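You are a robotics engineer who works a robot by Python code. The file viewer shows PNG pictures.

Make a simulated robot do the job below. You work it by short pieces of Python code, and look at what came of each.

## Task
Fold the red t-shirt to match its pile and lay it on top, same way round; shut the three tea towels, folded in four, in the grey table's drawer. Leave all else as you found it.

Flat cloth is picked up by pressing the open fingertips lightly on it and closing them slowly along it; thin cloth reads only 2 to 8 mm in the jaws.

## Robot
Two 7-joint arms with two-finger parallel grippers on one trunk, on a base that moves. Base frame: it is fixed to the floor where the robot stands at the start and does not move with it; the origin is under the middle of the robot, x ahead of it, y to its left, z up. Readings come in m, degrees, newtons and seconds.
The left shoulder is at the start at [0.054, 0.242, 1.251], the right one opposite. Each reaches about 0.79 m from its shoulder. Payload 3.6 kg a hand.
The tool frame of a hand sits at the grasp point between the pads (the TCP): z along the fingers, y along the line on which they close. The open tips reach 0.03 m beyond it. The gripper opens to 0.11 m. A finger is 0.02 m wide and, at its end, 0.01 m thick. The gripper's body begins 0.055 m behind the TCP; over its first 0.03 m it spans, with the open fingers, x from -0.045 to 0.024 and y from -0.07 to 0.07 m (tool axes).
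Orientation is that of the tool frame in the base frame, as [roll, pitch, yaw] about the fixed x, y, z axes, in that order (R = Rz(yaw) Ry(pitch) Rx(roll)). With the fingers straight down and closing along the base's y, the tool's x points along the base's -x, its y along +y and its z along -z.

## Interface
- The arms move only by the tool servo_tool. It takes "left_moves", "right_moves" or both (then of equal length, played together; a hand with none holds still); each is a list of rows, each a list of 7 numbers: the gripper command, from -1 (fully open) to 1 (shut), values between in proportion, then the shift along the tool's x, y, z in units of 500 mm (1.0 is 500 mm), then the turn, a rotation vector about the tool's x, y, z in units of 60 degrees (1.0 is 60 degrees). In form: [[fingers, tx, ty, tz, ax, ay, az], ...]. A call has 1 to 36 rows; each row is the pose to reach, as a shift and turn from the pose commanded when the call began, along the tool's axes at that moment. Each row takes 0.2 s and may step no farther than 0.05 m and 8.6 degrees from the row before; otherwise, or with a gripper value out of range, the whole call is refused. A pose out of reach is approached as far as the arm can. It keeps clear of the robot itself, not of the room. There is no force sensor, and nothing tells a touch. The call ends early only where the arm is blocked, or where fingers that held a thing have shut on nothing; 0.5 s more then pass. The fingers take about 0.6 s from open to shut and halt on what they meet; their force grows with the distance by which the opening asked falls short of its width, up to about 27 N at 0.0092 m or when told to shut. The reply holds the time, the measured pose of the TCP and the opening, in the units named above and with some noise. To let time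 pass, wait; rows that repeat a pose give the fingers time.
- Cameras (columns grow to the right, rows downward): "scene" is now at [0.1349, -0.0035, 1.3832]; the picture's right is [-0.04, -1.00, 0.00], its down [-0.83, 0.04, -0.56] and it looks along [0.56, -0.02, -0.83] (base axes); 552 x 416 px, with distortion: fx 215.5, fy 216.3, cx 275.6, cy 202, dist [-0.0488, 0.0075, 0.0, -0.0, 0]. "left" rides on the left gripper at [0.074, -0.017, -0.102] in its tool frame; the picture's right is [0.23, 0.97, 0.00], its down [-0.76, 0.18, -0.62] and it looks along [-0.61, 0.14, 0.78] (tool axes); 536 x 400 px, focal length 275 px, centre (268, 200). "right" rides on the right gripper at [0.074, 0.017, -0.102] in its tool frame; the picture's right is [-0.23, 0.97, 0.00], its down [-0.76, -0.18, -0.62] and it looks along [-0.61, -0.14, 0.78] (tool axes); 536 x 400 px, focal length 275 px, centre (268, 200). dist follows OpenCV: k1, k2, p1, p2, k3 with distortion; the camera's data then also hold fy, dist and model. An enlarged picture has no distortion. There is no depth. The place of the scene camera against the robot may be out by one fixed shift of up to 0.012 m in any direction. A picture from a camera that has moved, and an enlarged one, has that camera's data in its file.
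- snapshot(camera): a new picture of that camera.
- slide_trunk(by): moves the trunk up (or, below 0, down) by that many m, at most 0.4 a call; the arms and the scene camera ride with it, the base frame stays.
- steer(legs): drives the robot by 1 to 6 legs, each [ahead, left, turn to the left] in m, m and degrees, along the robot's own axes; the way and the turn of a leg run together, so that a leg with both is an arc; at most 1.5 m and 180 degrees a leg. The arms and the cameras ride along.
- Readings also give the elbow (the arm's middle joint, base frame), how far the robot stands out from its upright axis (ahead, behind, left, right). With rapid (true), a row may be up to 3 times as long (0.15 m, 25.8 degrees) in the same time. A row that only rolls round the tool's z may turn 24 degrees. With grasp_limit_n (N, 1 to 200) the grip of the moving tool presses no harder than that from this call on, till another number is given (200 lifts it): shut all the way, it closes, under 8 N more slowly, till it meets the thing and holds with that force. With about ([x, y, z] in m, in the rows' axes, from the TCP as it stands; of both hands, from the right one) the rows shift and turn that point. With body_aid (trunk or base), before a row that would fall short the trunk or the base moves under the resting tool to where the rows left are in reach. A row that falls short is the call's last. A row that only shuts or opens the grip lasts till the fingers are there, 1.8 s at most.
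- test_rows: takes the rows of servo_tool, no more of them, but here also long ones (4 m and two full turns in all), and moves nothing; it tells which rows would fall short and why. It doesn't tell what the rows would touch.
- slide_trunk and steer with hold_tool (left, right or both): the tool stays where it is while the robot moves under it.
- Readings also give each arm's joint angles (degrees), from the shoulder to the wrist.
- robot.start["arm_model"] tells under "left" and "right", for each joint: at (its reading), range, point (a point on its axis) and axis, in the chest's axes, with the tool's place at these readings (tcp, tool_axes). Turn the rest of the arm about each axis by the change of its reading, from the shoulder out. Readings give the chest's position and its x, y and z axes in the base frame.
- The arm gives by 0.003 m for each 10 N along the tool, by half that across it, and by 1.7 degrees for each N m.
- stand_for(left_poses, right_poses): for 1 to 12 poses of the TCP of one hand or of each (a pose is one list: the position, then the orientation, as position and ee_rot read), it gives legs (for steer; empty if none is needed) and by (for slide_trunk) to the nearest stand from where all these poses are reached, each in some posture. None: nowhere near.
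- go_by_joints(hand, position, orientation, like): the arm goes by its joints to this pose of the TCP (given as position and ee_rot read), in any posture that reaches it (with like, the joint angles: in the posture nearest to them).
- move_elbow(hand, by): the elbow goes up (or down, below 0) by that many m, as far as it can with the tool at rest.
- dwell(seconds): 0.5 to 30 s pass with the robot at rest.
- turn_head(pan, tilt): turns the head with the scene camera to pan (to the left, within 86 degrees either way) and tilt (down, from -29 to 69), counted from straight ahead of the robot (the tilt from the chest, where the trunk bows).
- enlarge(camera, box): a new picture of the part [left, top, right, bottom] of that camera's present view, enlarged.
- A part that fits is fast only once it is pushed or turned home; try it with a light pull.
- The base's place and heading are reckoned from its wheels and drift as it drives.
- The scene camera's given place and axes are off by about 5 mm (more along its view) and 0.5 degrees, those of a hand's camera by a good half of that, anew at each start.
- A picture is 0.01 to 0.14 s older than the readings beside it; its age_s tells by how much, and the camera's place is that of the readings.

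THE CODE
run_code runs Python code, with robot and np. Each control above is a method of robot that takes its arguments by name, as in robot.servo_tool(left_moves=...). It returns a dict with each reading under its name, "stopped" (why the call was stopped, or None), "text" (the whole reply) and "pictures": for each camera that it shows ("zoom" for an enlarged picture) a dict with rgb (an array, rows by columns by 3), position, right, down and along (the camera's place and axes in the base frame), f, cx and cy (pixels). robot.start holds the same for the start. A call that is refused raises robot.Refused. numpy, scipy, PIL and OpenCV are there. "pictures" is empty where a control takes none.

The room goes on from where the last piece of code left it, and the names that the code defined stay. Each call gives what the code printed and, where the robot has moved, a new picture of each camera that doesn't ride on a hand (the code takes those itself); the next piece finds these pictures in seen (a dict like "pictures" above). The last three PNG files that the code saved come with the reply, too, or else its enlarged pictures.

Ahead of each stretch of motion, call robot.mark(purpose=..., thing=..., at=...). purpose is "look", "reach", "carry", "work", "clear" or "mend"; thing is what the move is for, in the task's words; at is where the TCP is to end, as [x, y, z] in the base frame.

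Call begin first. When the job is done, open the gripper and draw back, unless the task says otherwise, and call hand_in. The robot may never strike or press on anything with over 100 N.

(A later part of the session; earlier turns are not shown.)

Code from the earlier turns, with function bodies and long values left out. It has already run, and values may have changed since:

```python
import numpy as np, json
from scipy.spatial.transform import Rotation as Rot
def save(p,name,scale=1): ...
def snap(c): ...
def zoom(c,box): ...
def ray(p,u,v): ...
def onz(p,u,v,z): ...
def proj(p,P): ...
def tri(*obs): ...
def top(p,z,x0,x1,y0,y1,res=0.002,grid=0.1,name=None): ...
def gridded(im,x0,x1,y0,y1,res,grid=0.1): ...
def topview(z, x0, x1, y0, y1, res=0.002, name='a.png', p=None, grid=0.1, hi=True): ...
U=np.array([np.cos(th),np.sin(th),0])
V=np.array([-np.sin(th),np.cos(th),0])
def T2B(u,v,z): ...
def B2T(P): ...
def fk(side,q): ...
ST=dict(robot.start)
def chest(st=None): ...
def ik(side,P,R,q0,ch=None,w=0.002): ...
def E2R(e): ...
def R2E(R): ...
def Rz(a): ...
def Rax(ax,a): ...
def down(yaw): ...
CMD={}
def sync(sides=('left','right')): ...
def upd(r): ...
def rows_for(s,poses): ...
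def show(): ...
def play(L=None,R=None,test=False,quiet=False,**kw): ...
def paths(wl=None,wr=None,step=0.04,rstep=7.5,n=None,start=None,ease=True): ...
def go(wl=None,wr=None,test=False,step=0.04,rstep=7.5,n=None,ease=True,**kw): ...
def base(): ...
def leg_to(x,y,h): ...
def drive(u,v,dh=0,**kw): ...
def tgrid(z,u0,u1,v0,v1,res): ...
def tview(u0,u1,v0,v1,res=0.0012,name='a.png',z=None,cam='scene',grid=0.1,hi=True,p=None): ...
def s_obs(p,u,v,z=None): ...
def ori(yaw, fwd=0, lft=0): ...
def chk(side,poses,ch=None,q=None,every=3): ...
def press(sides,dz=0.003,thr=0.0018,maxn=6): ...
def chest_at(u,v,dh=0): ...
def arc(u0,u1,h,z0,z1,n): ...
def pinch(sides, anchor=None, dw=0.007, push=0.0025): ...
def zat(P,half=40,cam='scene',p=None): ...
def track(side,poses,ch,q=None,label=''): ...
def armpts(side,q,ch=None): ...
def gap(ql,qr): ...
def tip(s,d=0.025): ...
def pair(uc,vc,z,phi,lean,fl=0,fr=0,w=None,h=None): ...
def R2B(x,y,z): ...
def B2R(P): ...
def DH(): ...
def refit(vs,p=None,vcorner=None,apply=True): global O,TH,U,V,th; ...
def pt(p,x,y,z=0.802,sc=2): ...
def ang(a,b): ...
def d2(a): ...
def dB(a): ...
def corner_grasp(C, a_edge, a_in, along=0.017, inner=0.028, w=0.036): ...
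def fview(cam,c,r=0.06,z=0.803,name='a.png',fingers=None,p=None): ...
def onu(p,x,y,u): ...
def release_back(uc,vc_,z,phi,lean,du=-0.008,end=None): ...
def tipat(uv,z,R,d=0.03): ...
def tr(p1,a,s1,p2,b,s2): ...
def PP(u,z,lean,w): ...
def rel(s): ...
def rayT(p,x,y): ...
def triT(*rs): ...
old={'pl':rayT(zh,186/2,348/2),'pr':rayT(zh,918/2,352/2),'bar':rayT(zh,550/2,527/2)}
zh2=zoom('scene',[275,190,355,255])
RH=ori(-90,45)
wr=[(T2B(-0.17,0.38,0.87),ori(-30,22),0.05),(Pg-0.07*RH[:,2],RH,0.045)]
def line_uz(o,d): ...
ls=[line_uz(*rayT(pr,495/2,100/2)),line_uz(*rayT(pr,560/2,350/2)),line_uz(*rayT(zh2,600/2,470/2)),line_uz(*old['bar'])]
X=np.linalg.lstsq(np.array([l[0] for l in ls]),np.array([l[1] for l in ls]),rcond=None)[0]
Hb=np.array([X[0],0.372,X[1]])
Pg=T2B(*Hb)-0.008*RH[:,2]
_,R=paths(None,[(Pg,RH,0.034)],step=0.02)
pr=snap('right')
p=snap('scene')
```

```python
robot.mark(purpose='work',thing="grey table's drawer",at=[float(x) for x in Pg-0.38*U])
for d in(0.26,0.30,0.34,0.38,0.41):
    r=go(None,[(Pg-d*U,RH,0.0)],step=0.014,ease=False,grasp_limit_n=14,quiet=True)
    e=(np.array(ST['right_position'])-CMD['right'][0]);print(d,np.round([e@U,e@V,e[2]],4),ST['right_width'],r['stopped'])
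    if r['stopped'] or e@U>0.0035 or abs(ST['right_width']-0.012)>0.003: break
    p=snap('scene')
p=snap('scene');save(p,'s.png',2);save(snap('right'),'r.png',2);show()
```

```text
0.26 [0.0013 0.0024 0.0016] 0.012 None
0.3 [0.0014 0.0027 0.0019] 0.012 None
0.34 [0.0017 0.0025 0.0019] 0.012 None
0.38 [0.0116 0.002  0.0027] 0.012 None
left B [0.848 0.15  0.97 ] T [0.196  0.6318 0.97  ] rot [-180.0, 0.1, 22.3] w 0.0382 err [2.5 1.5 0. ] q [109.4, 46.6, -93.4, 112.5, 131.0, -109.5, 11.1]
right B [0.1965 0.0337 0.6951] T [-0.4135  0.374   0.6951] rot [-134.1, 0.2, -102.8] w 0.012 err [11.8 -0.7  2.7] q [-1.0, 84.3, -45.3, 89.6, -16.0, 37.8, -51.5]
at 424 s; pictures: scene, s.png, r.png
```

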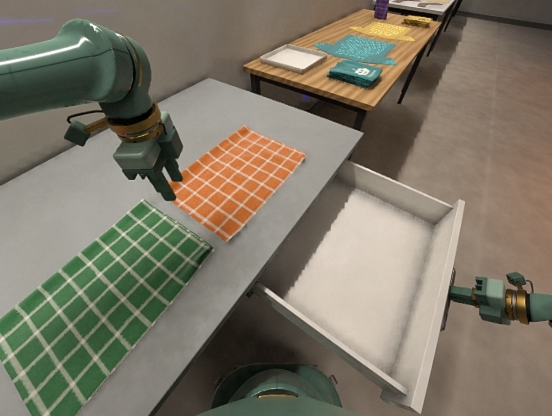

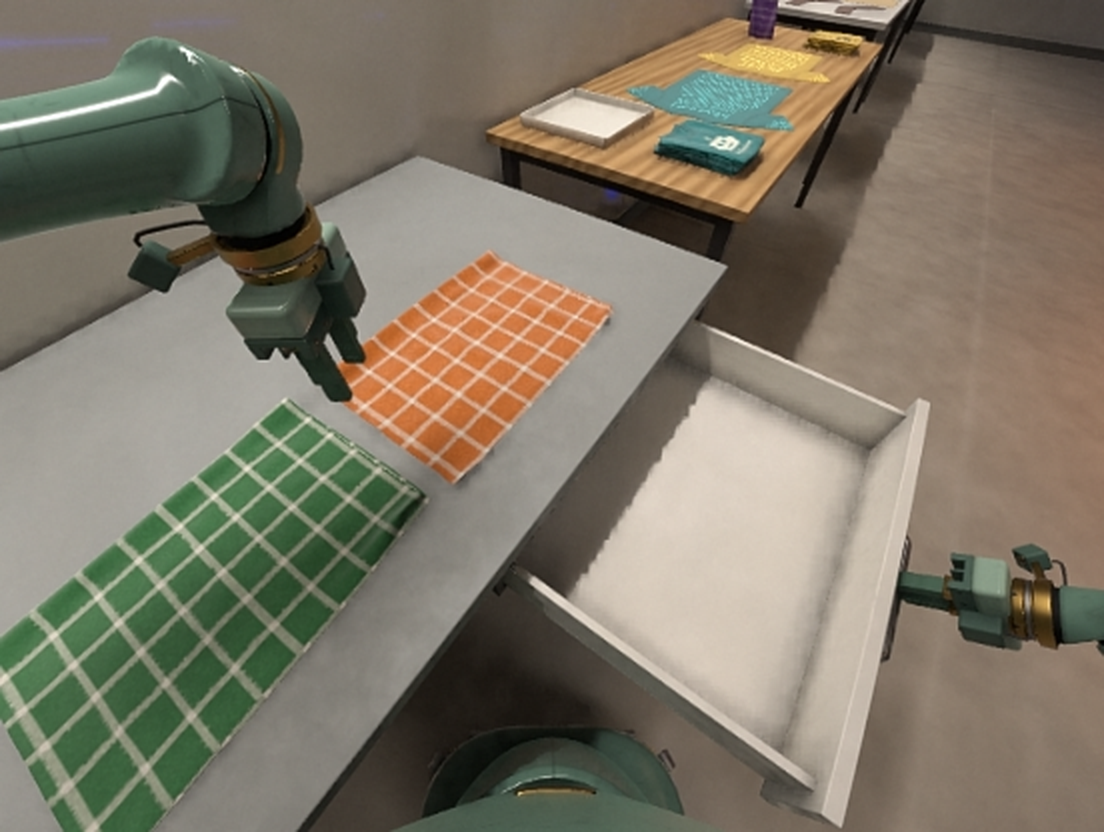

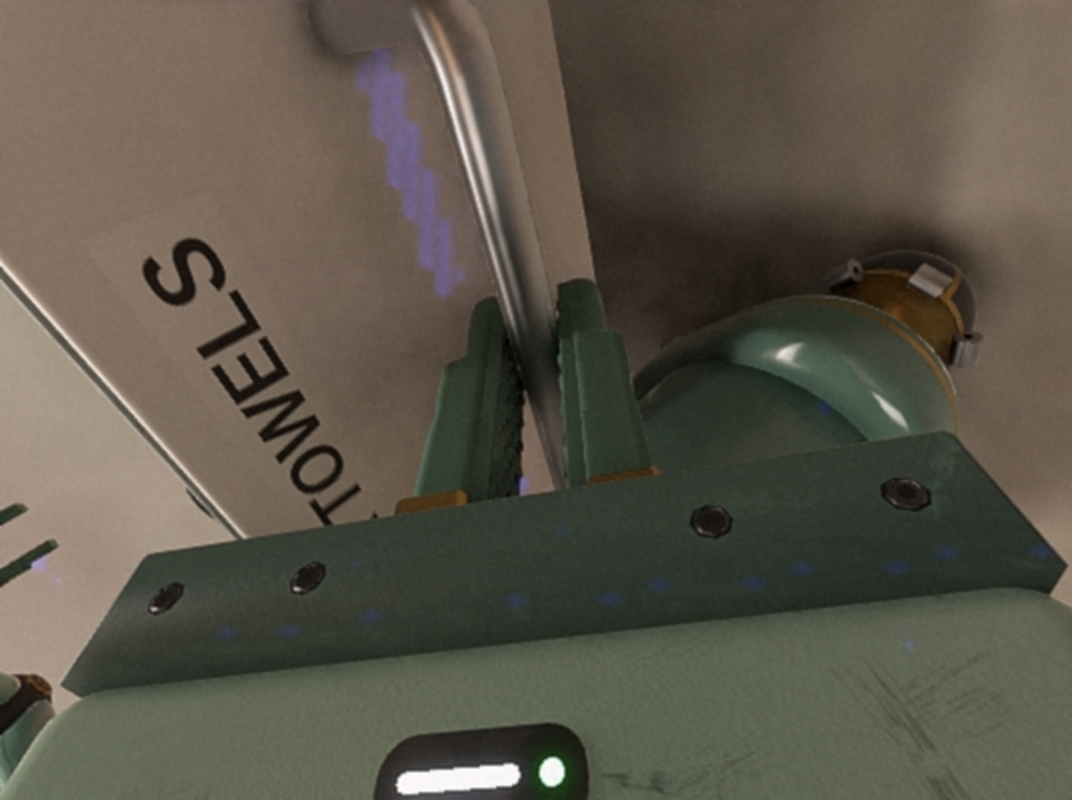

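```python
Pe=Pg-0.366*U+0.0015*V+np.array([0,0,0.0015])
R0=[(Pe,RH,0.0),(Pe,RH,0.025),(Pe,RH,0.04)]
_,R1=paths(None,[(Pe-0.06*RH[:,2],RH,0.042),(T2B(-0.42,0.38,0.86),ori(-70,30),0.045),(T2B(-0.2,0.39,0.95),ori(-35,8),0.045)],start={'right':list(R0[-1])})
r=play(None,R0+R1,test=True);q=chk('right',R0+R1)
if 'every row' in r['text']:
    robot.mark(purpose='clear',thing="grey table's drawer",at=[float(x) for x in R1[-1][0]])
    play(None,R0+R1,grasp_limit_n=200)
p=snap('scene');save(p,'s.png',2);pr=snap('right');save(pr,'r.png',2);tview(-0.45,0.1,0.0,0.75,0.0008,name='a.png',p=p,z=0.765,grid=0.05)
```

```text
every row is in reach
right 0 [-0.41  0.37  0.69] [ -0.  84. -46.  90. -18.  36. -49.] 0.0 0.0
right 3 [-0.42  0.37  0.7 ] [ -2.  87. -46.  90. -13.  38. -54.] 0.0 0.0
right 6 [-0.44  0.38  0.79] [  1. 109. -54. 106.   2.  36. -66.] 0.0 0.0
right 9 [-0.4   0.38  0.88] [ -2. 132. -44. 124.   1.  25. -61.] 0.0 0.0
right 12 [-0.3   0.39  0.94] [ -8. 146. -18. 130. -30.  24. -23.] 0.0 0.0
right 15 [-0.2   0.39  0.95] [-20. 146.  13. 123. -65.  41.   9.] 0.0 0.0
left B [0.8453 0.1491 0.9701] T [0.1936 0.6303 0.9701] rot [180.0, 0.0, 22.2] w 0.0382 err [-0.2  0.6  0.1] q [109.5, 46.6, -93.4, 112.6, 131.1, -109.5, 11.1]
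right B [0.4089 0.0023 0.9507] T [-0.1994  0.3904  0.9507] rot [-175.4, -6.4, -48.0] w 0.046 err [0.7 0.3 0.7] q [-20.0, 146.8, 13.5, 123.2, -64.6, 41.5, 9.3]
at 428 s; pictures: scene, s.png, r.png, a.png
```

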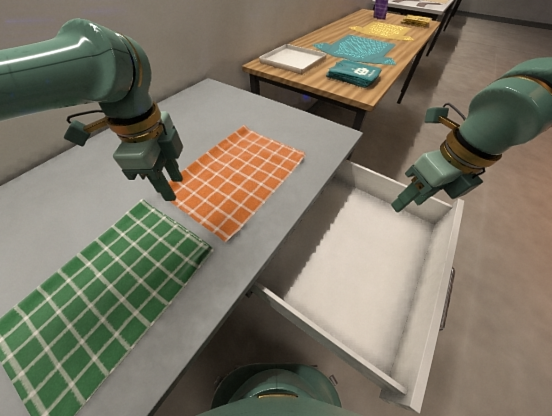

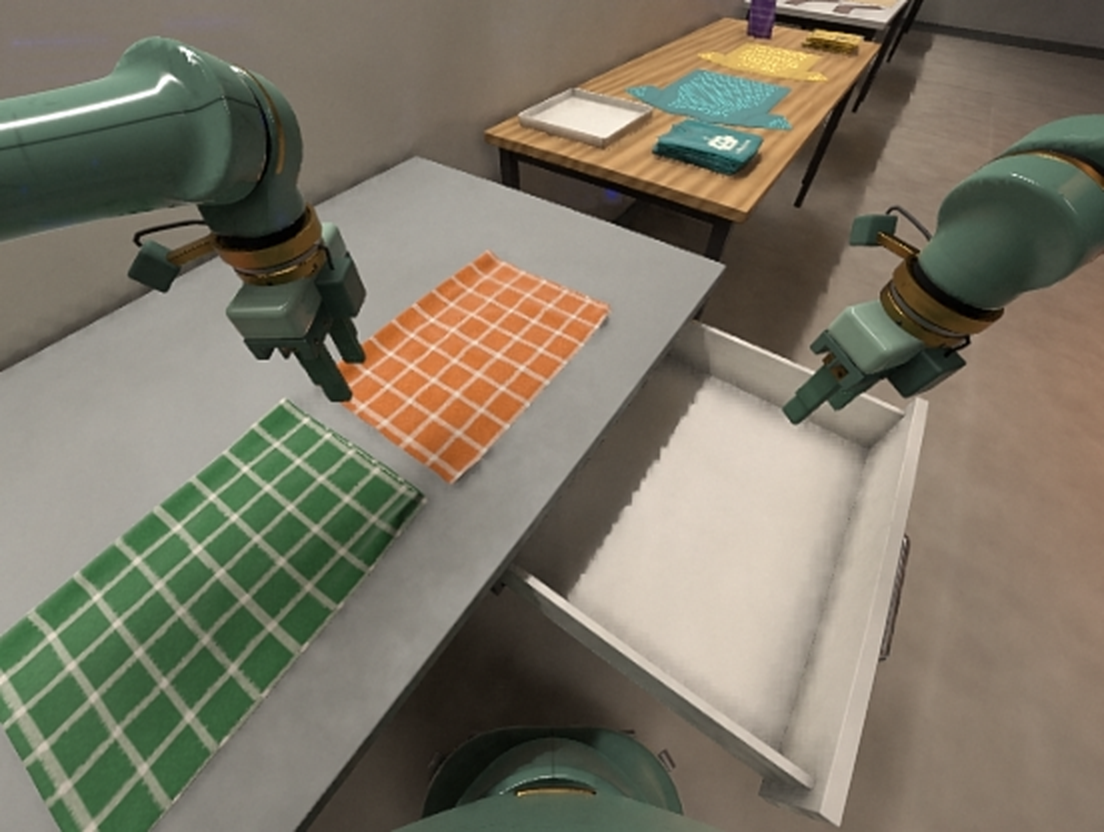

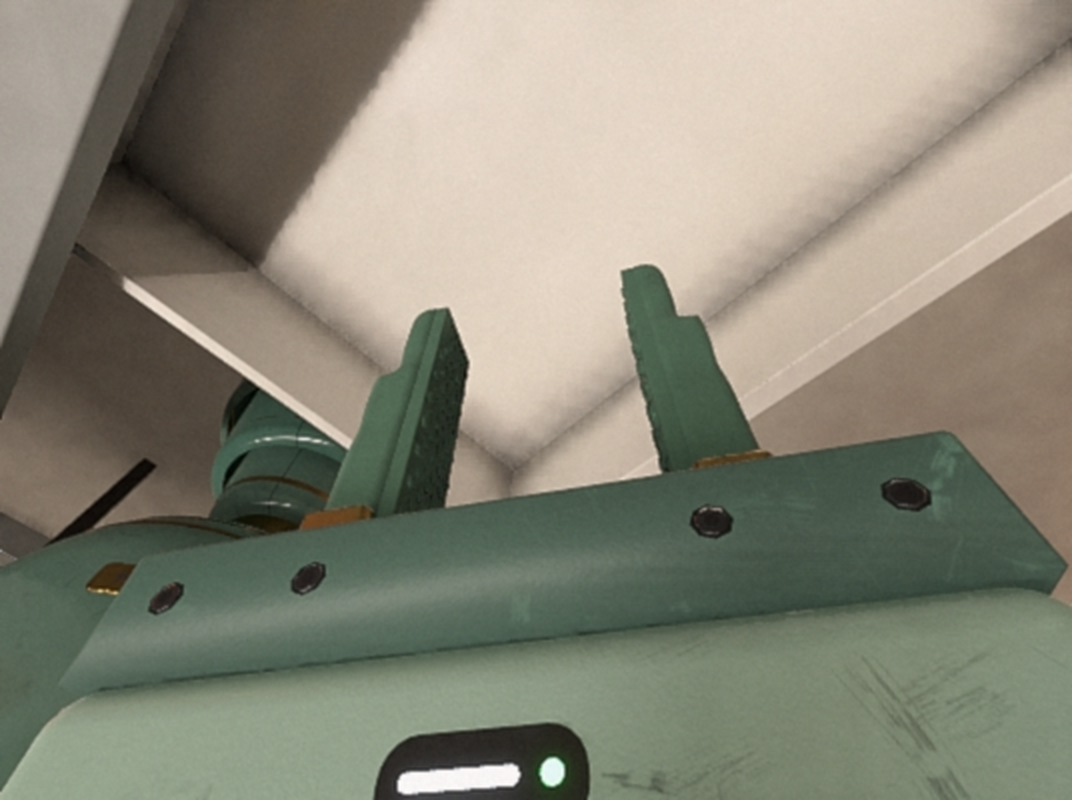

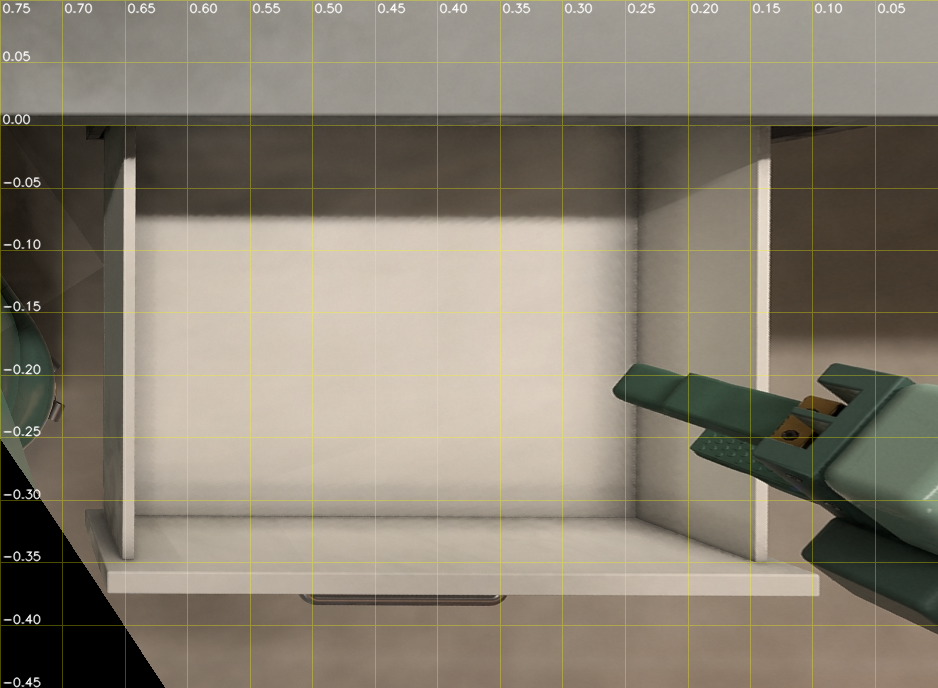

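```python
print('cam',B2T(p['position']).round(3),B2T(pr['position']).round(3))
def rayQ(p,Q): o=B2T(p['position']);d=np.array(Q)-o;return o,d/np.linalg.norm(d)
def sol(ls):
    X=np.linalg.lstsq(np.array([l[0] for l in ls]),np.array([l[1] for l in ls]),rcond=None)[0];return X.round(4)
print('floor/front junction (u,z)',sol([line_uz(*rayQ(p,(-0.3135,0.45,0.765))),line_uz(*rayT(pr,900/2,168/2))]))
print('front top inner (u,z)',sol([line_uz(*rayQ(p,(-0.359,0.45,0.765))),line_uz(*rayT(pr,950/2,253/2))]))
o=B2T(p['position'])
def back(Q,u): Q=np.array(Q);return (o+(Q-o)*(u-o[0])/(Q[0]-o[0])).round(4)
for u_ in(-0.35,-0.355):
    print(u_,'floor corner R',back((-0.3145,0.242,0.765),u_),'wall top R inner',back((-0.349,0.146,0.765),u_),'wall top L inner',back((-0.347,0.643,0.765),u_),'outer',back((-0.347,0.652,0.765),u_),'front top',back((-0.359,0.4,0.765),u_))
for z_ in (0.64,0.65,0.66): print(z_,'corner L',B2T(onz(pr,515/2,468/2,z_)).round(3),B2T(onz(pr,122/2,160/2,z_)).round(3))
zb_=zoom('right',[20,30,120,120]);save(zb_,'z.png',1.5)
print(ST['right_elbow'],B2T(ST['right_elbow']))
```

```text
cam [-0.13   0.748  1.264] [-0.164  0.333  1.06 ]
floor/front junction (u,z) [-0.3447  0.6803]
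front top inner (u,z) [-0.3587  0.7656]
-0.35 floor corner R [-0.35    0.1447  0.6691] wall top R inner [-0.35    0.1433  0.7627] wall top L inner [-0.35    0.6415  0.7581] outer [-0.35    0.6507  0.7581] front top [-0.35    0.4137  0.7846]
-0.355 floor corner R [-0.355   0.131   0.6555] wall top R inner [-0.355   0.1295  0.7513] wall top L inner [-0.355   0.6391  0.7466] outer [-0.355   0.6485  0.7466] front top [-0.355   0.4061  0.7737]
0.64 corner L [-0.358  0.644  0.64 ] [0.054 0.636 0.64 ]
0.65 corner L [-0.353  0.637  0.65 ] [0.048 0.628 0.65 ]
0.66 corner L [-0.349  0.629  0.66 ] [0.043 0.621 0.66 ]
[0.2042, 0.121, 1.338] [-0.42533368  0.46078552  1.338     ]
at 428 s; pictures: z.png
```

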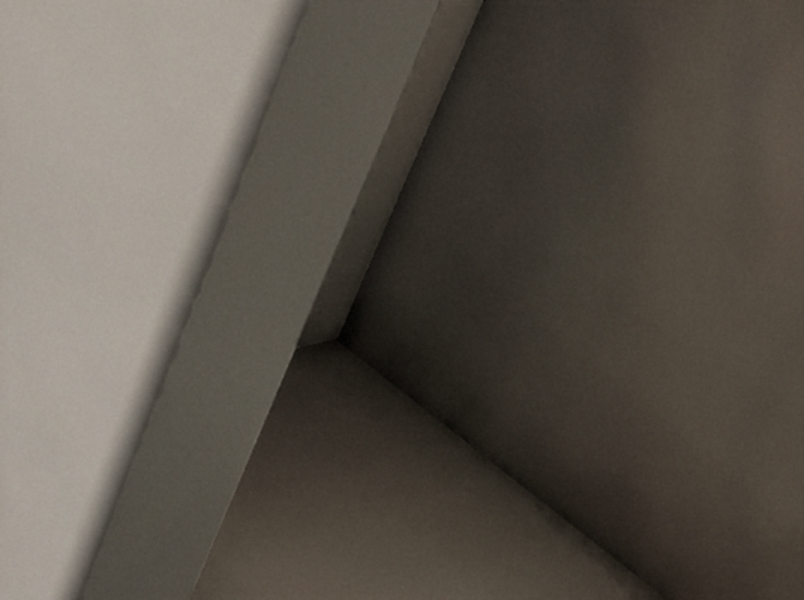

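```python
ZD=0.647
qr0=[94,-8,-101,42,-115,93,-32]
for (u_,v_,h_) in [(-0.237,0.907,-55),(-0.22,0.88,-58),(-0.215,0.875,-60),(-0.215,0.875,-64)]:
    ch=chest_at(u_,v_,h_);print(u_,v_,h_)
    for ll,lr in((8,5),(20,12),(28,18)):
        Rl=ori(0,ll);Rr=ori(0,lr)
        ql=track('left',[(tipat((0.345,0.417),0.80,Rl),Rl)],ch,label=' %d'%ll)
        qr=track('right',[(tipat((0.145,0.417),0.80,Rr),Rr)],ch,qr0,label=' %d'%lr)
Rr=ori(0,8)
_,R=paths(None,[(T2B(0.135,0.417,0.90),Rr,0.045)]);r=play(None,R,test=True);q=chk('right',R)
```

```text
-0.237 0.907 -55
 8 left [0.341 0.417 0.83 ] [ 92.  -1. -95.  11. 110. -85. -87.] 0.0184 4.7
 5 right [0.142 0.417 0.83 ] [  93.   -9.  -99.   36. -114.   88.  -35.] 0.0 0.0
 20 left [0.335 0.417 0.828] [  92.   -4. -106.   11.  106.  -82.  -80.] 0.0088 2.2
 12 right [0.139 0.417 0.829] [  91.   -1.  -95.   51. -117.   80.  -25.] 0.0 0.0
 28 left [0.331 0.417 0.826] [  91.   -7. -112.   12.  103.  -81.  -75.] 0.004 1.0
 18 right [0.136 0.417 0.829] [  89.    5.  -92.   60. -120.   74.  -20.] 0.0 0.0
-0.22 0.88 -58
 8 left [0.341 0.417 0.83 ] [ 93.  13. -96.  33. 111. -92. -73.] 0.0001 0.0
 5 right [0.142 0.417 0.83 ] [  93.   -9.  -99.   46. -116.   88.  -28.] 0.0 0.0
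 20 left [0.335 0.417 0.828] [  94.   15. -102.   46.  100.  -90.  -58.] 0.0 0.0
 12 right [0.139 0.417 0.829] [  91.   -2.  -96.   58. -120.   81.  -20.] 0.0 0.0
 28 left [0.331 0.417 0.826] [  95.   14. -106.   51.   94.  -91.  -50.] 0.0 0.0
 18 right [0.136 0.417 0.829] [  89.    4.  -93.   66. -123.   75.  -15.] 0.0 0.0
-0.215 0.875 -60
 8 left [0.341 0.417 0.83 ] [ 92.  21. -95.  45. 109. -93. -66.] 0.0 0.0
 5 right [0.142 0.417 0.83 ] [  93.  -12.  -99.   45. -116.   88.  -29.] 0.0 0.0
 20 left [0.335 0.417 0.828] [  94.   21. -101.   55.   99.  -92.  -53.] 0.0 0.0
 12 right [0.139 0.417 0.829] [  91.   -4.  -96.   57. -120.   81.  -20.] 0.0 0.0
 28 left [0.331 0.417 0.826] [  95.   20. -106.   59.   94.  -93.  -45.] 0.0 0.0
 18 right [0.136 0.417 0.829] [  89.    1.  -93.   65. -123.   75.  -15.] 0.0 0.0
-0.215 0.875 -64
 8 left [0.341 0.417 0.83 ] [ 92.  30. -94.  54. 108. -93. -61.] 0.0 0.0
 5 right [0.142 0.417 0.83 ] [  92.  -22. -100.   31. -115.   88.  -37.] 0.0 0.0
 20 left [0.335 0.417 0.828] [  94.   29. -101.   63.   98.  -93.  -49.] 0.0 0.0
 12 right [0.139 0.417 0.829] [  91.  -12.  -96.   48. -118.   80.  -26.] 0.0 0.0
 28 left [0.331 0.417 0.826] [  95.   28. -105.   66.   93.  -95.  -41.] 0.0 0.0
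 18 right [0.136 0.417 0.829] [  89.   -6.  -94.   58. -121.   75.  -20.] 0.0 0.0
right hand would fall short: row 6, 7, 8, 9, 10, 11 (row 6: joint 1, 2 at its end (1 is at the shoulder); short by 0.026 m and 3.0 degrees; another posture of the arm reaches the last pose; with body_aid the robot looks for a place from which the rows are in reach)
right 0 [-0.19  0.39  0.95] [-23. 146.  17. 122. -68.  43.  11.] 0.0 0.0
right 3 [-0.09  0.4   0.93] [-47. 146.  48. 109. -89.  63.  13.] 0.0 0.0
right 5 [-0.01  0.4   0.92] [ -65.  146.   70.  102. -104.   74.    6.] 0.018 4.5
right 6 [0.02 0.41 0.92] [ -65.  146.   69.  102. -103.   67.    5.] 0.041 9.4
right 7 [0.06 0.41 0.91] [ -65.  146.   68.  103. -102.   61.    3.] 0.065 14.1
right 8 [0.09 0.41 0.91] [ -65.  146.   68.  103. -101.   55.    2.] 0.091 18.3
right 9 [0.12 0.42 0.9 ] [ -65.  146.   67.  103. -101.   51.    1.] 0.111 21.2
right 10 [0.14 0.42 0.9 ] [ -65.  146.   67.  103. -100.   50.    0.] 0.121 22.5
at 428 s; pictures: scene
```

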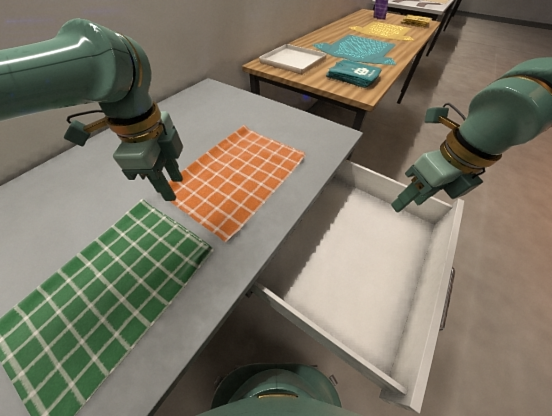

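```python
robot.mark(purpose='reach',thing='orange tea towel',at=[float(x) for x in T2B(0.145,0.417,0.83)])
drive(-0.218,0.878,-59)
Rr=ori(0,6);Pr=T2B(0.125,0.412,0.925)
q1,e,er=ik('right',Pr,Rr,np.array([100,5,-98,65,-115,92,-25.]));print(q1.round(0),e,er)
q0=np.array(ST['right_joint angles']);c,C=chest()
for t in np.linspace(0,1,9):
    q=q0+(q1-q0)*t;pp,RR,pts=fk('right',q);print(round(t,2),B2T(C@pp+c).round(3),'elbow',B2T(C@pts[3]+c).round(2),gap(np.array(ST['left_joint angles']),q)[0])
p=snap('scene');save(p,'s.png',2)
```

```text
leg [ 0.034  0.    -4.109] stopped None base T [-0.222  0.876  0.   ] dh -59.0
[ 104.   -3.  -97.   59. -114.   95.  -26.] 1.94091718406285e-06 0.0006623270211567172
0.0 [-0.219  0.361  0.952] elbow [-0.44  0.45  1.34] 0.469
0.12 [-0.308  0.274  0.989] elbow [-0.55  0.48  1.3 ] 0.483
0.25 [-0.377  0.239  0.966] elbow [-0.62  0.49  1.22] 0.483
0.38 [-0.375  0.233  0.899] elbow [-0.63  0.49  1.12] 0.483
0.5 [-0.293  0.244  0.838] elbow [-0.59  0.46  1.04] 0.483
0.62 [-0.164  0.273  0.815] elbow [-0.5   0.42  1.  ] 0.483
0.75 [-0.037  0.321  0.832] elbow [-0.39  0.38  1.  ] 0.406
0.88 [0.06  0.374 0.872] elbow [-0.28  0.38  1.06] 0.283
1.0 [0.125 0.412 0.925] elbow [-0.18  0.43  1.13] 0.177
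at 429 s; pictures: scene, s.png
```

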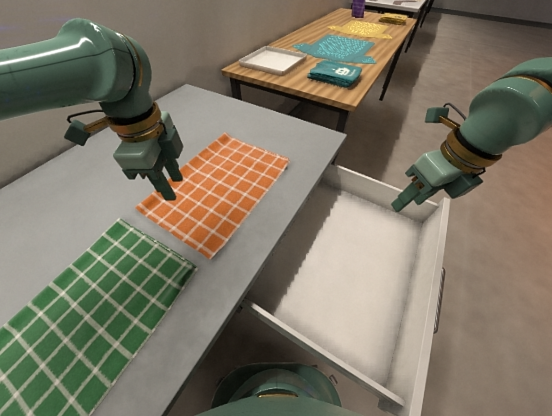

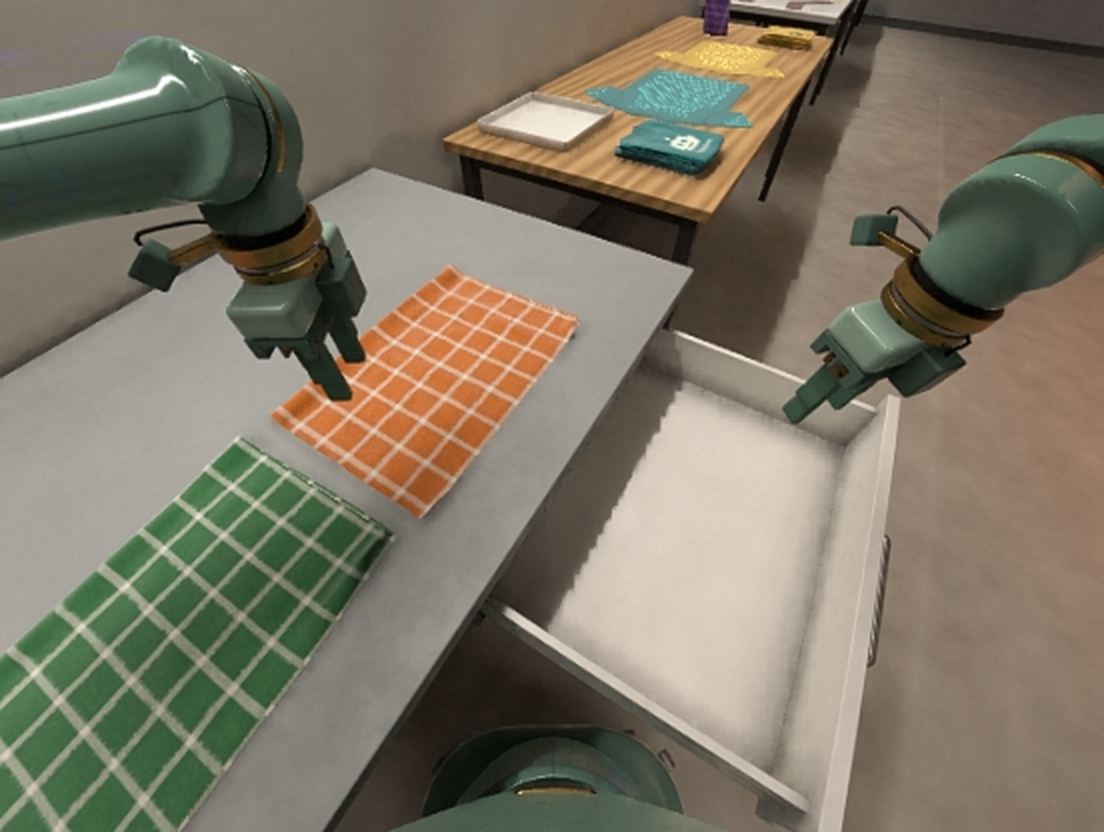

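```python
Pr=T2B(0.10,0.412,0.965)
q1,e,er=ik('right',Pr,Rr,np.array([110,5,-100,65,-115,95,-25.]));print(q1.round(0),e,er)
eul=Rot.from_matrix(Rr).as_euler('xyz',degrees=True)
try:
    r=upd(robot.go_by_joints(hand='right',position=[float(x) for x in Pr],orientation=[float(x) for x in eul],like=[float(x) for x in q1]));print(r['stopped'])
    CMD['right']=[Pr,Rr,CMD['right'][2]];show()
except robot.Refused as e: print('refused',e)
p=snap('scene');save(p,'s.png',2)
refit([0.03,0.08,0.15,0.2,0.25,0.3,0.35,0.4,0.45,0.5,0.55,0.6,0.65,0.7,0.75,0.8],p,apply=False)
tview(0.0,0.5,-0.05,0.7,0.0008,name='a.png',p=p,grid=0.05)
```

```text
[ 109.    3.  -97.   68. -111.   97.  -24.] 4.6266744556284127e-07 8.763687273862184e-05
None
left B [0.83   0.0918 0.9702] T [0.1914 0.571  0.9702] rot [-180.0, 0.0, 18.0] w 0.0382 err [ 0.  -0.2 -0.4] q [109.5, 46.6, -93.4, 112.6, 131.1, -109.5, 11.1]
right B [ 0.7053 -0.0434  0.9645] T [0.0997 0.4116 0.9645] rot [179.9, -5.9, -12.8] w 0.046 err [-0.3 -0.4 -0.5] q [109.8, 2.9, -97.6, 68.8, -109.8, 96.4, -23.2]
edge fit: u0 -0.0004, turn -0.04 deg, n 16/16, res 0.0006
at 434 s; pictures: scene, s.png, a.png
```

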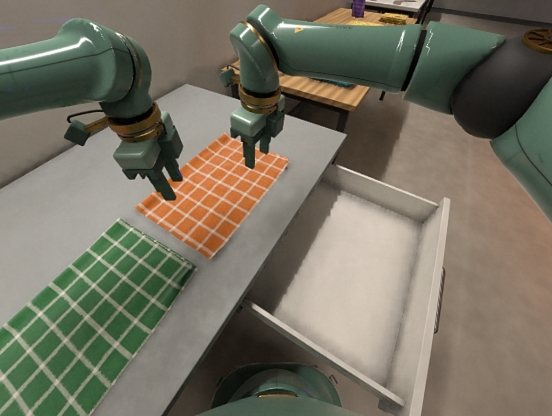

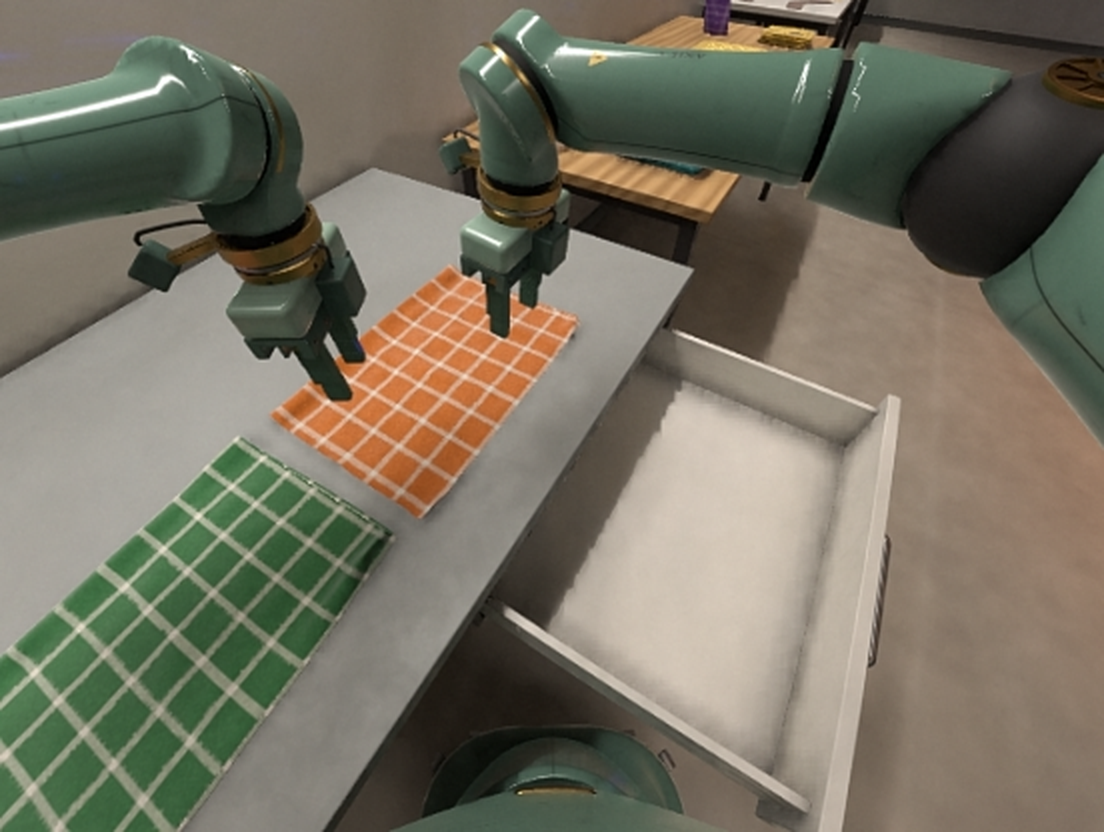

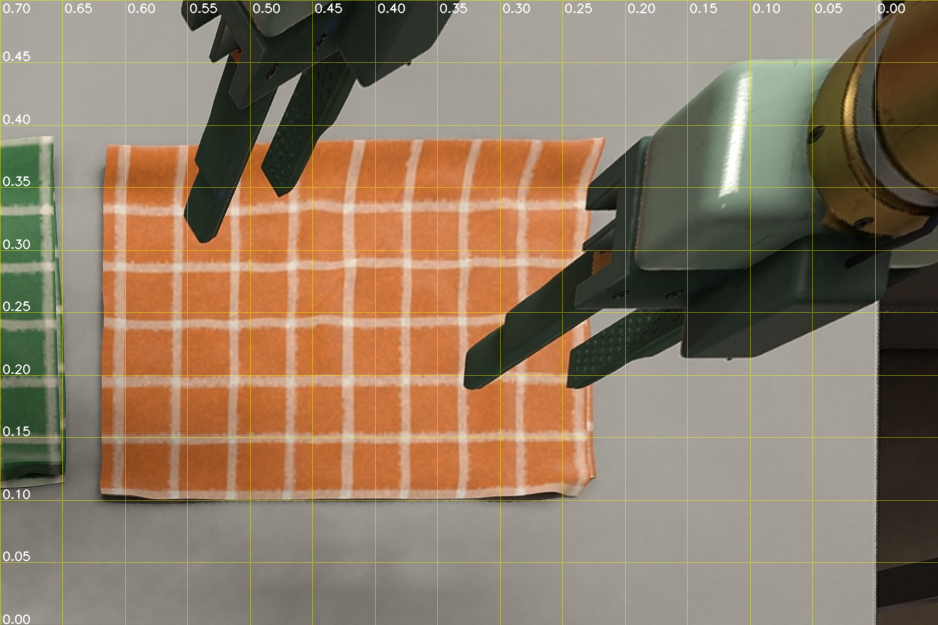

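```python
Rl=ori(0,7);Rr=ori(0,5)
wl=[(T2B(0.31,0.52,0.93),ori(12,4),0.044),(T2B(0.338,0.419,0.885),Rl,0.046)]
wr=[(T2B(0.11,0.415,0.93),ori(0,6),0.046),(T2B(0.14,0.419,0.885),Rr,0.046)]
L,R=paths(wl,wr,step=0.033)
r=play(L,R,test=True)
if 'every row' in r['text']:
    robot.mark(purpose='reach',thing='orange tea towel',at=[float(x) for x in T2B(0.145,0.419,0.83)])
    play(L,R)
fview('left',(0.345,0.42),0.07,z=0.804,name='l.png');fview('right',(0.145,0.42),0.07,z=0.803,name='r.png');save(snap('scene'),'s.png',2)
```

```text
every row is in reach
left B [ 0.9397 -0.0892  0.8848] T [0.3385 0.4189 0.8848] rot [-179.8, -7.0, -12.9] w 0.0471 err [ 0.4 -0.2 -0.2] q [93.4, 20.1, -82.0, 45.7, 107.6, -106.3, -61.6]
right B [ 0.7466 -0.0449  0.8846] T [0.1403 0.4193 0.8846] rot [-179.7, -5.1, -12.8] w 0.046 err [ 0.4  0.2 -0.4] q [100.6, -8.0, -100.6, 51.9, -110.9, 90.6, -26.6]
at 436 s; pictures: scene, l.png, r.png, s.png
```

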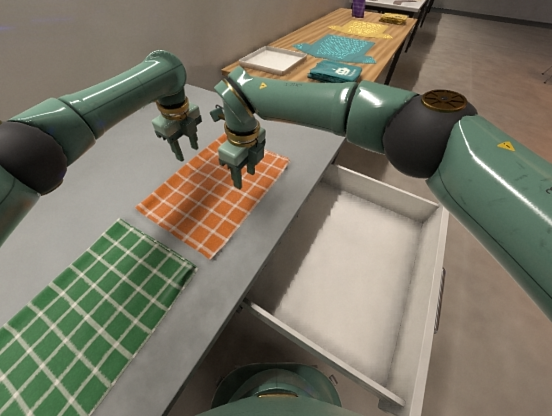

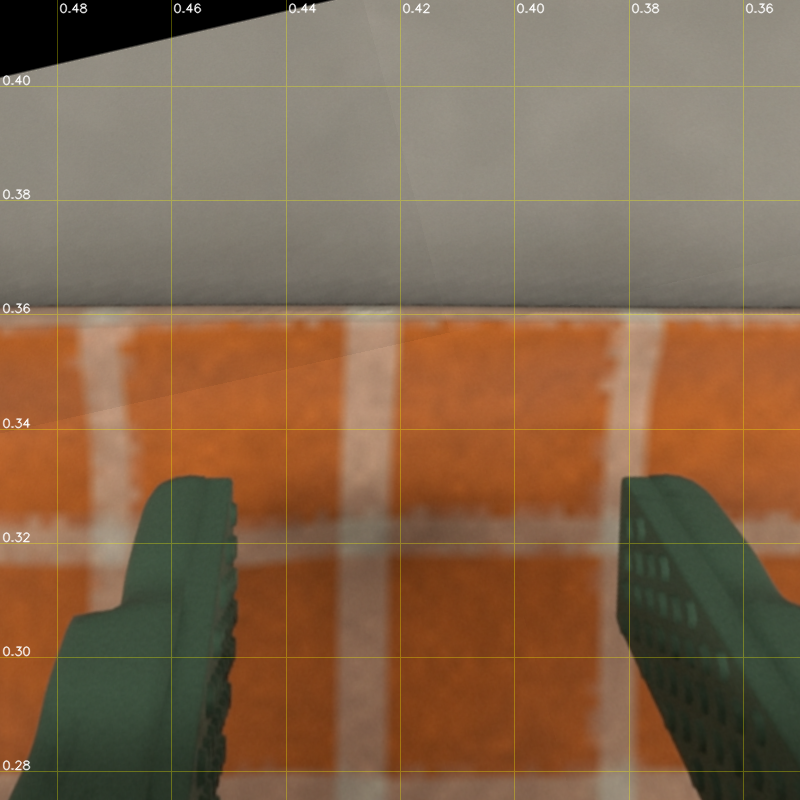

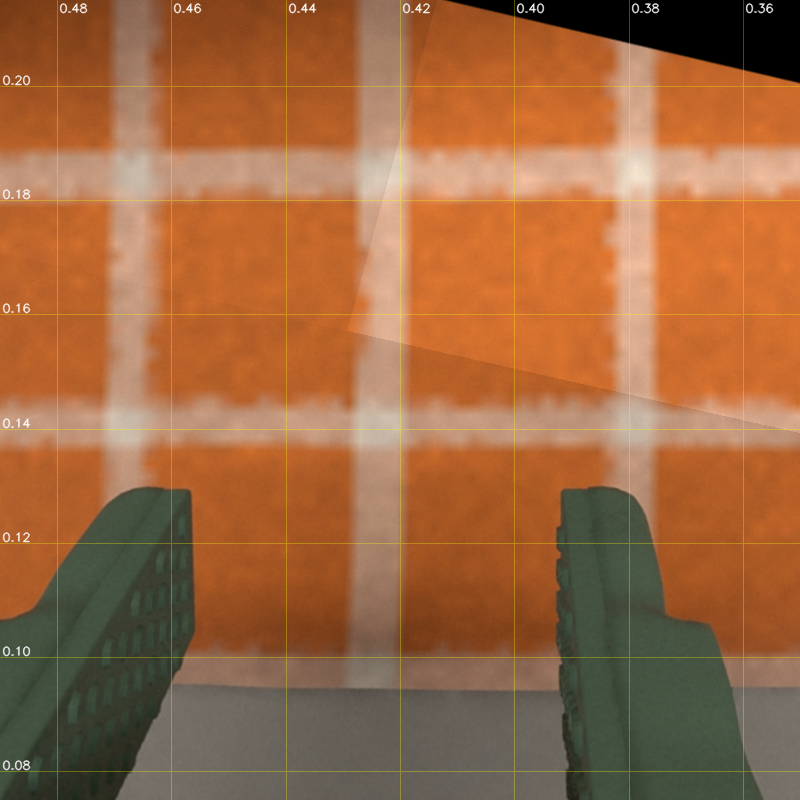

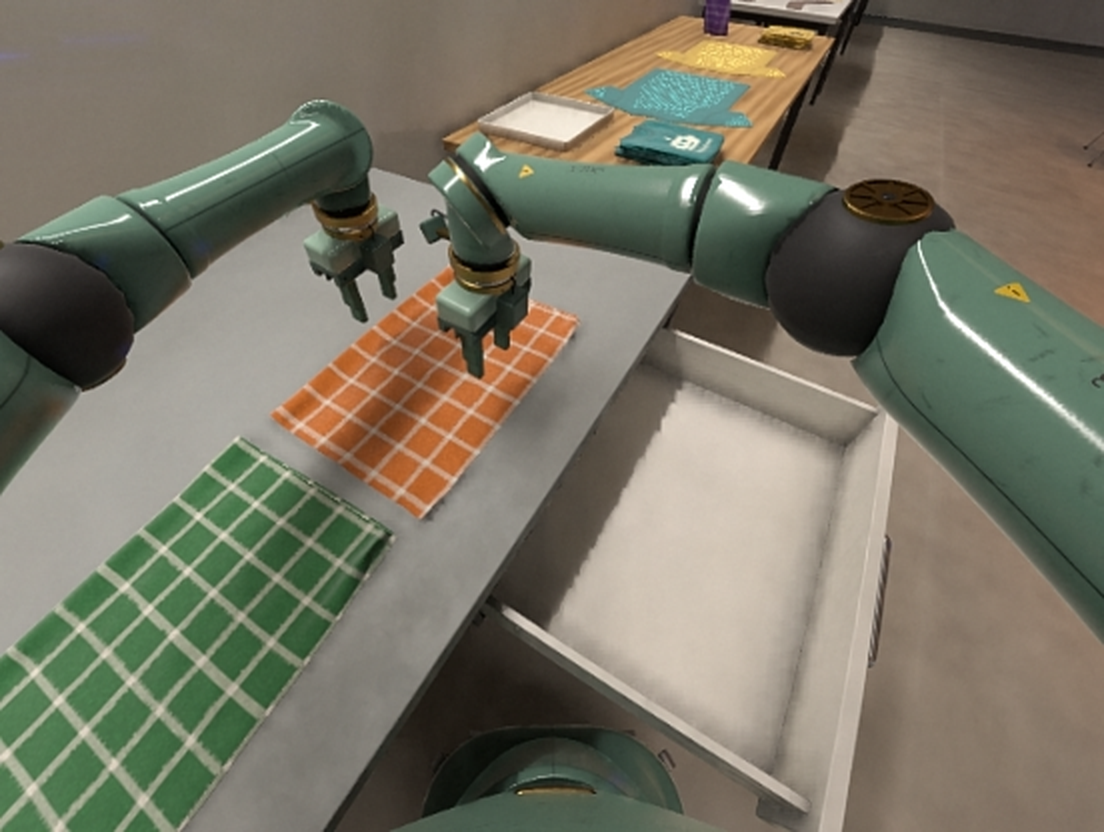

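```python
PL=T2B(0.331,0.4255,0.8295);PR=T2B(0.136,0.4235,0.8297)
L,R=paths([(PL+[0,0,0.012],Rl,0.046),(PL,Rl,0.046)],[(PR+[0,0,0.012],Rr,0.046),(PR,Rr,0.046)],step=0.02)
r=play(L,R,test=True)
if 'every row' in r['text']:
    play(L,R)
    el=ST['left_position'][2]-PL[2];er=ST['right_position'][2]-PR[2]
    if el>0.0012 and er>0.0012:
        pinch(['left','right'],push=0.003,dw=0.006)
save(snap('left'),'l.png',2);save(snap('right'),'r.png',2);save(zoom('scene',[120,110,310,270]),'z.png',2)
```

```text
every row is in reach
left B [ 0.9338 -0.0808  0.8314] T [0.3308 0.4258 0.8314] rot [-180.0, -7.0, -12.9] w 0.046 err [-0.1  0.3  1.9] q [87.9, 20.4, -82.2, 46.8, 102.2, -99.6, -63.2]
right B [ 0.7429 -0.0396  0.8324] T [0.1356 0.4236 0.8324] rot [-180.0, -5.1, -12.9] w 0.046 err [-0.4  0.2  2.7] q [95.0, -8.3, -102.3, 50.9, -112.8, 85.4, -24.2]
left B [ 0.9333 -0.0813  0.8315] T [0.3305 0.4252 0.8315] rot [179.9, -7.3, -12.6] w 0.0076 err [-0.6 -0.2  2. ] q [88.0, 20.4, -82.3, 47.0, 101.9, -99.6, -62.7]
right B [ 0.743  -0.0396  0.8324] T [0.1357 0.4236 0.8324] rot [179.9, -4.9, -12.9] w 0.0103 err [-0.3  0.2  2.7] q [95.0, -8.5, -102.5, 50.6, -112.8, 85.6, -24.3]
at 446 s; pictures: scene, l.png, r.png, z.png
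```

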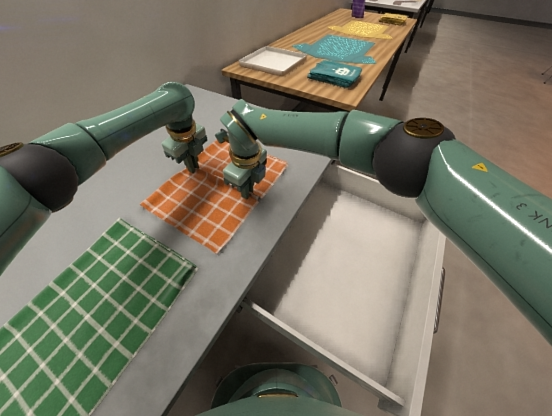

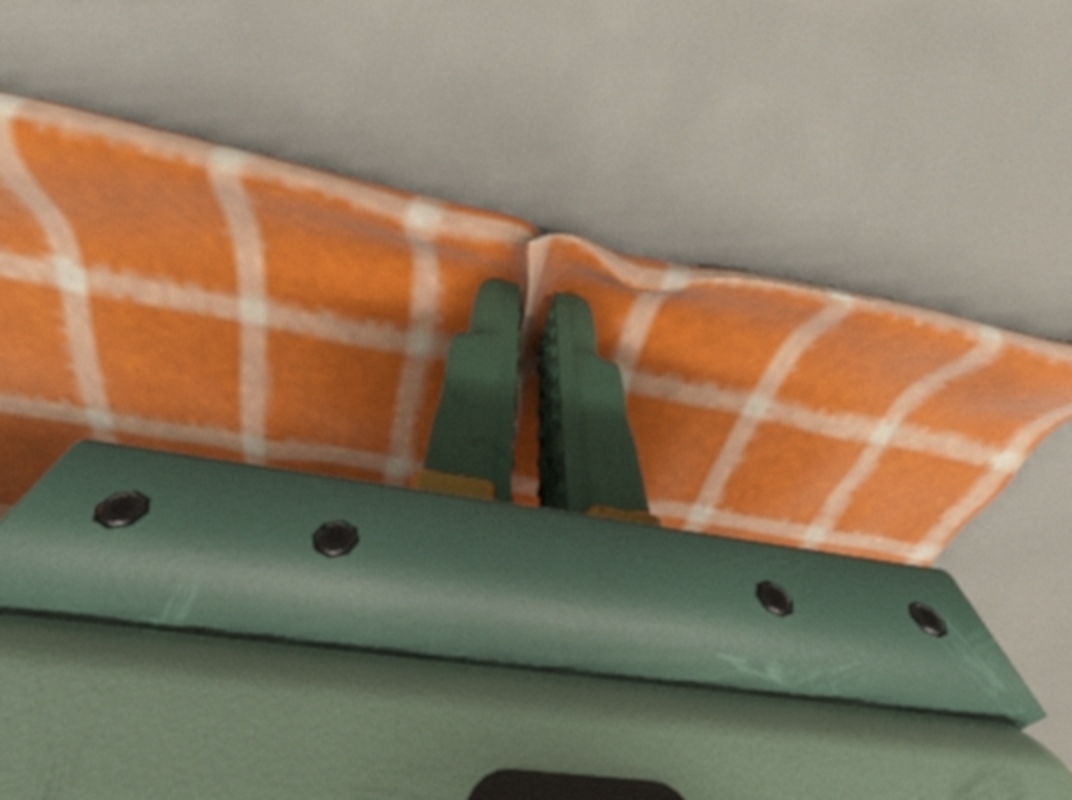

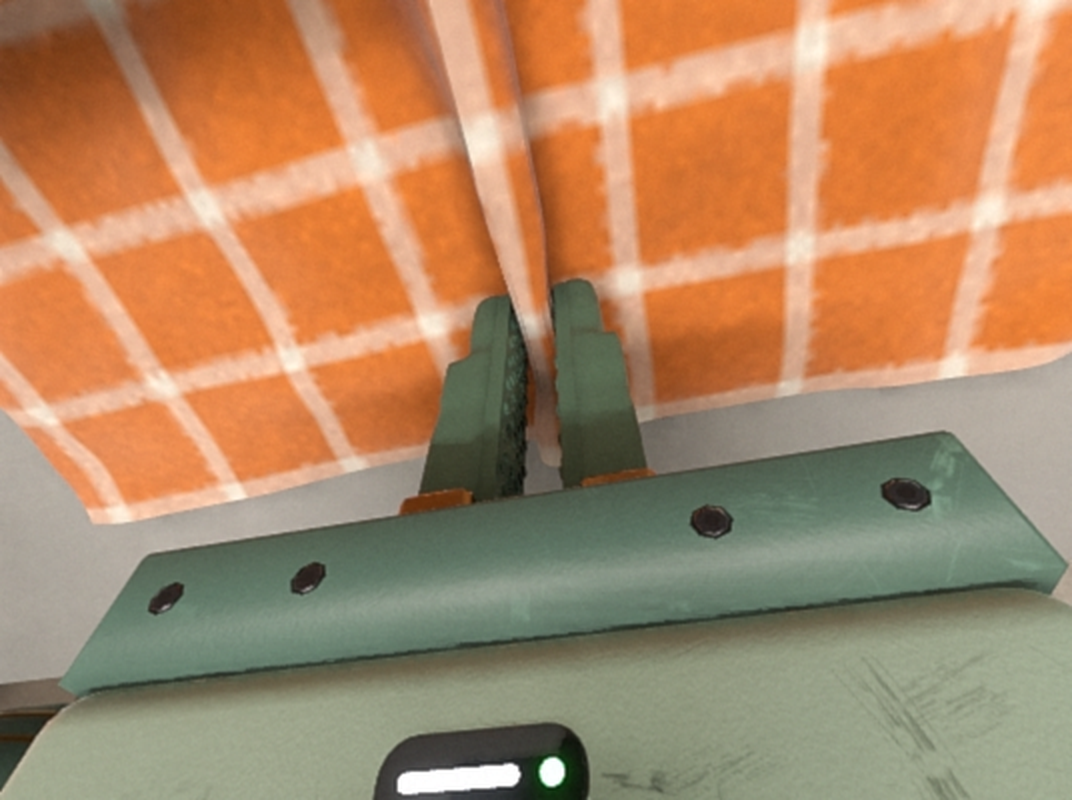

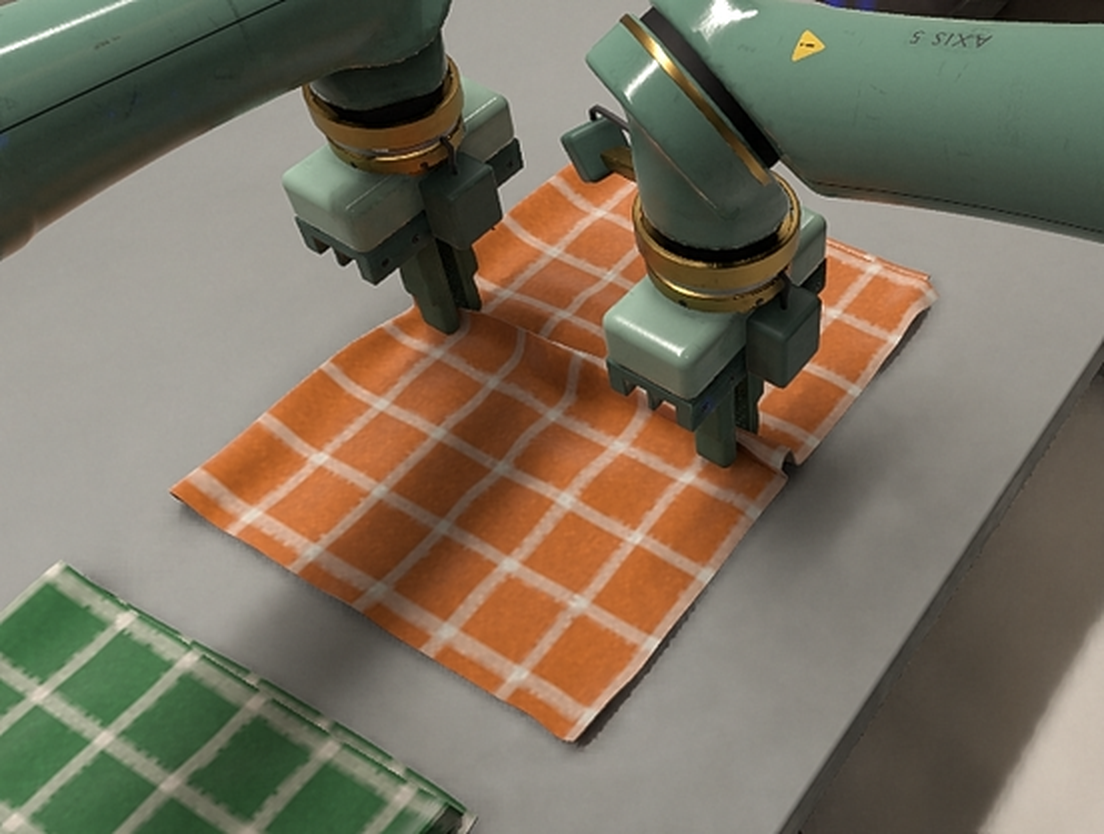

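```python
hr=0.0975
def ridge(uc,vc,z,lv=0,ll=5,lr=3,w=0.0,h=None,phi=0):
    h=h or hr;out=[];d=d2(phi)
    for sg,f in((1,ll),(-1,lr)):
        R=Rz(phi)@ori(0,f,lv);out.append((T2B(uc+sg*h*d[0],vc+sg*h*d[1],z)-0.025*R[:,2],R,w))
    return out
def gop(W,step=0.03,mark=None,start=None,**kw):
    L,R=paths([x[0] for x in W],[x[1] for x in W],step=step,start=start)
    r=play(L,R,test=True)
    if 'every row' in r['text']:
        if mark: robot.mark(purpose=mark[0],thing=mark[1],at=[float(x) for x in W[-1][1][0]])
        return play(L,R,**kw)
print([B2T(tip(s)).round(4) for s in('left','right')])
gop([ridge(0.236,0.4245,0.85,0,7,5),ridge(0.225,0.428,0.94,0,7,5),ridge(0.19,0.44,1.025,0,7,5)],0.028,('work','orange tea towel'))
p=snap('scene');save(p,'s.png',2);save(snap('left'),'l.png',2);save(snap('right'),'r.png',2)
```

```text
[array([0.334 , 0.4255, 0.8047]), array([0.1382, 0.4235, 0.8048])]
every row is in reach
left B [ 0.892  -0.0565  1.0491] T [0.2847 0.4402 1.0491] rot [179.9, -6.9, -12.5] w 0.0036 err [ 0.3  0.1 -0.7] q [110.7, 25.1, -84.8, 63.7, 132.7, -128.8, -36.4]
right B [ 0.7024 -0.0139  1.0502] T [0.0904 0.4397 1.0502] rot [-179.9, -4.8, -13.0] w 0.0101 err [-0.  -0.3  0.3] q [119.1, 2.6, -94.7, 71.2, -106.4, 105.8, -24.3]
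at 450 s; pictures: scene, s.png, l.png, r.png
```

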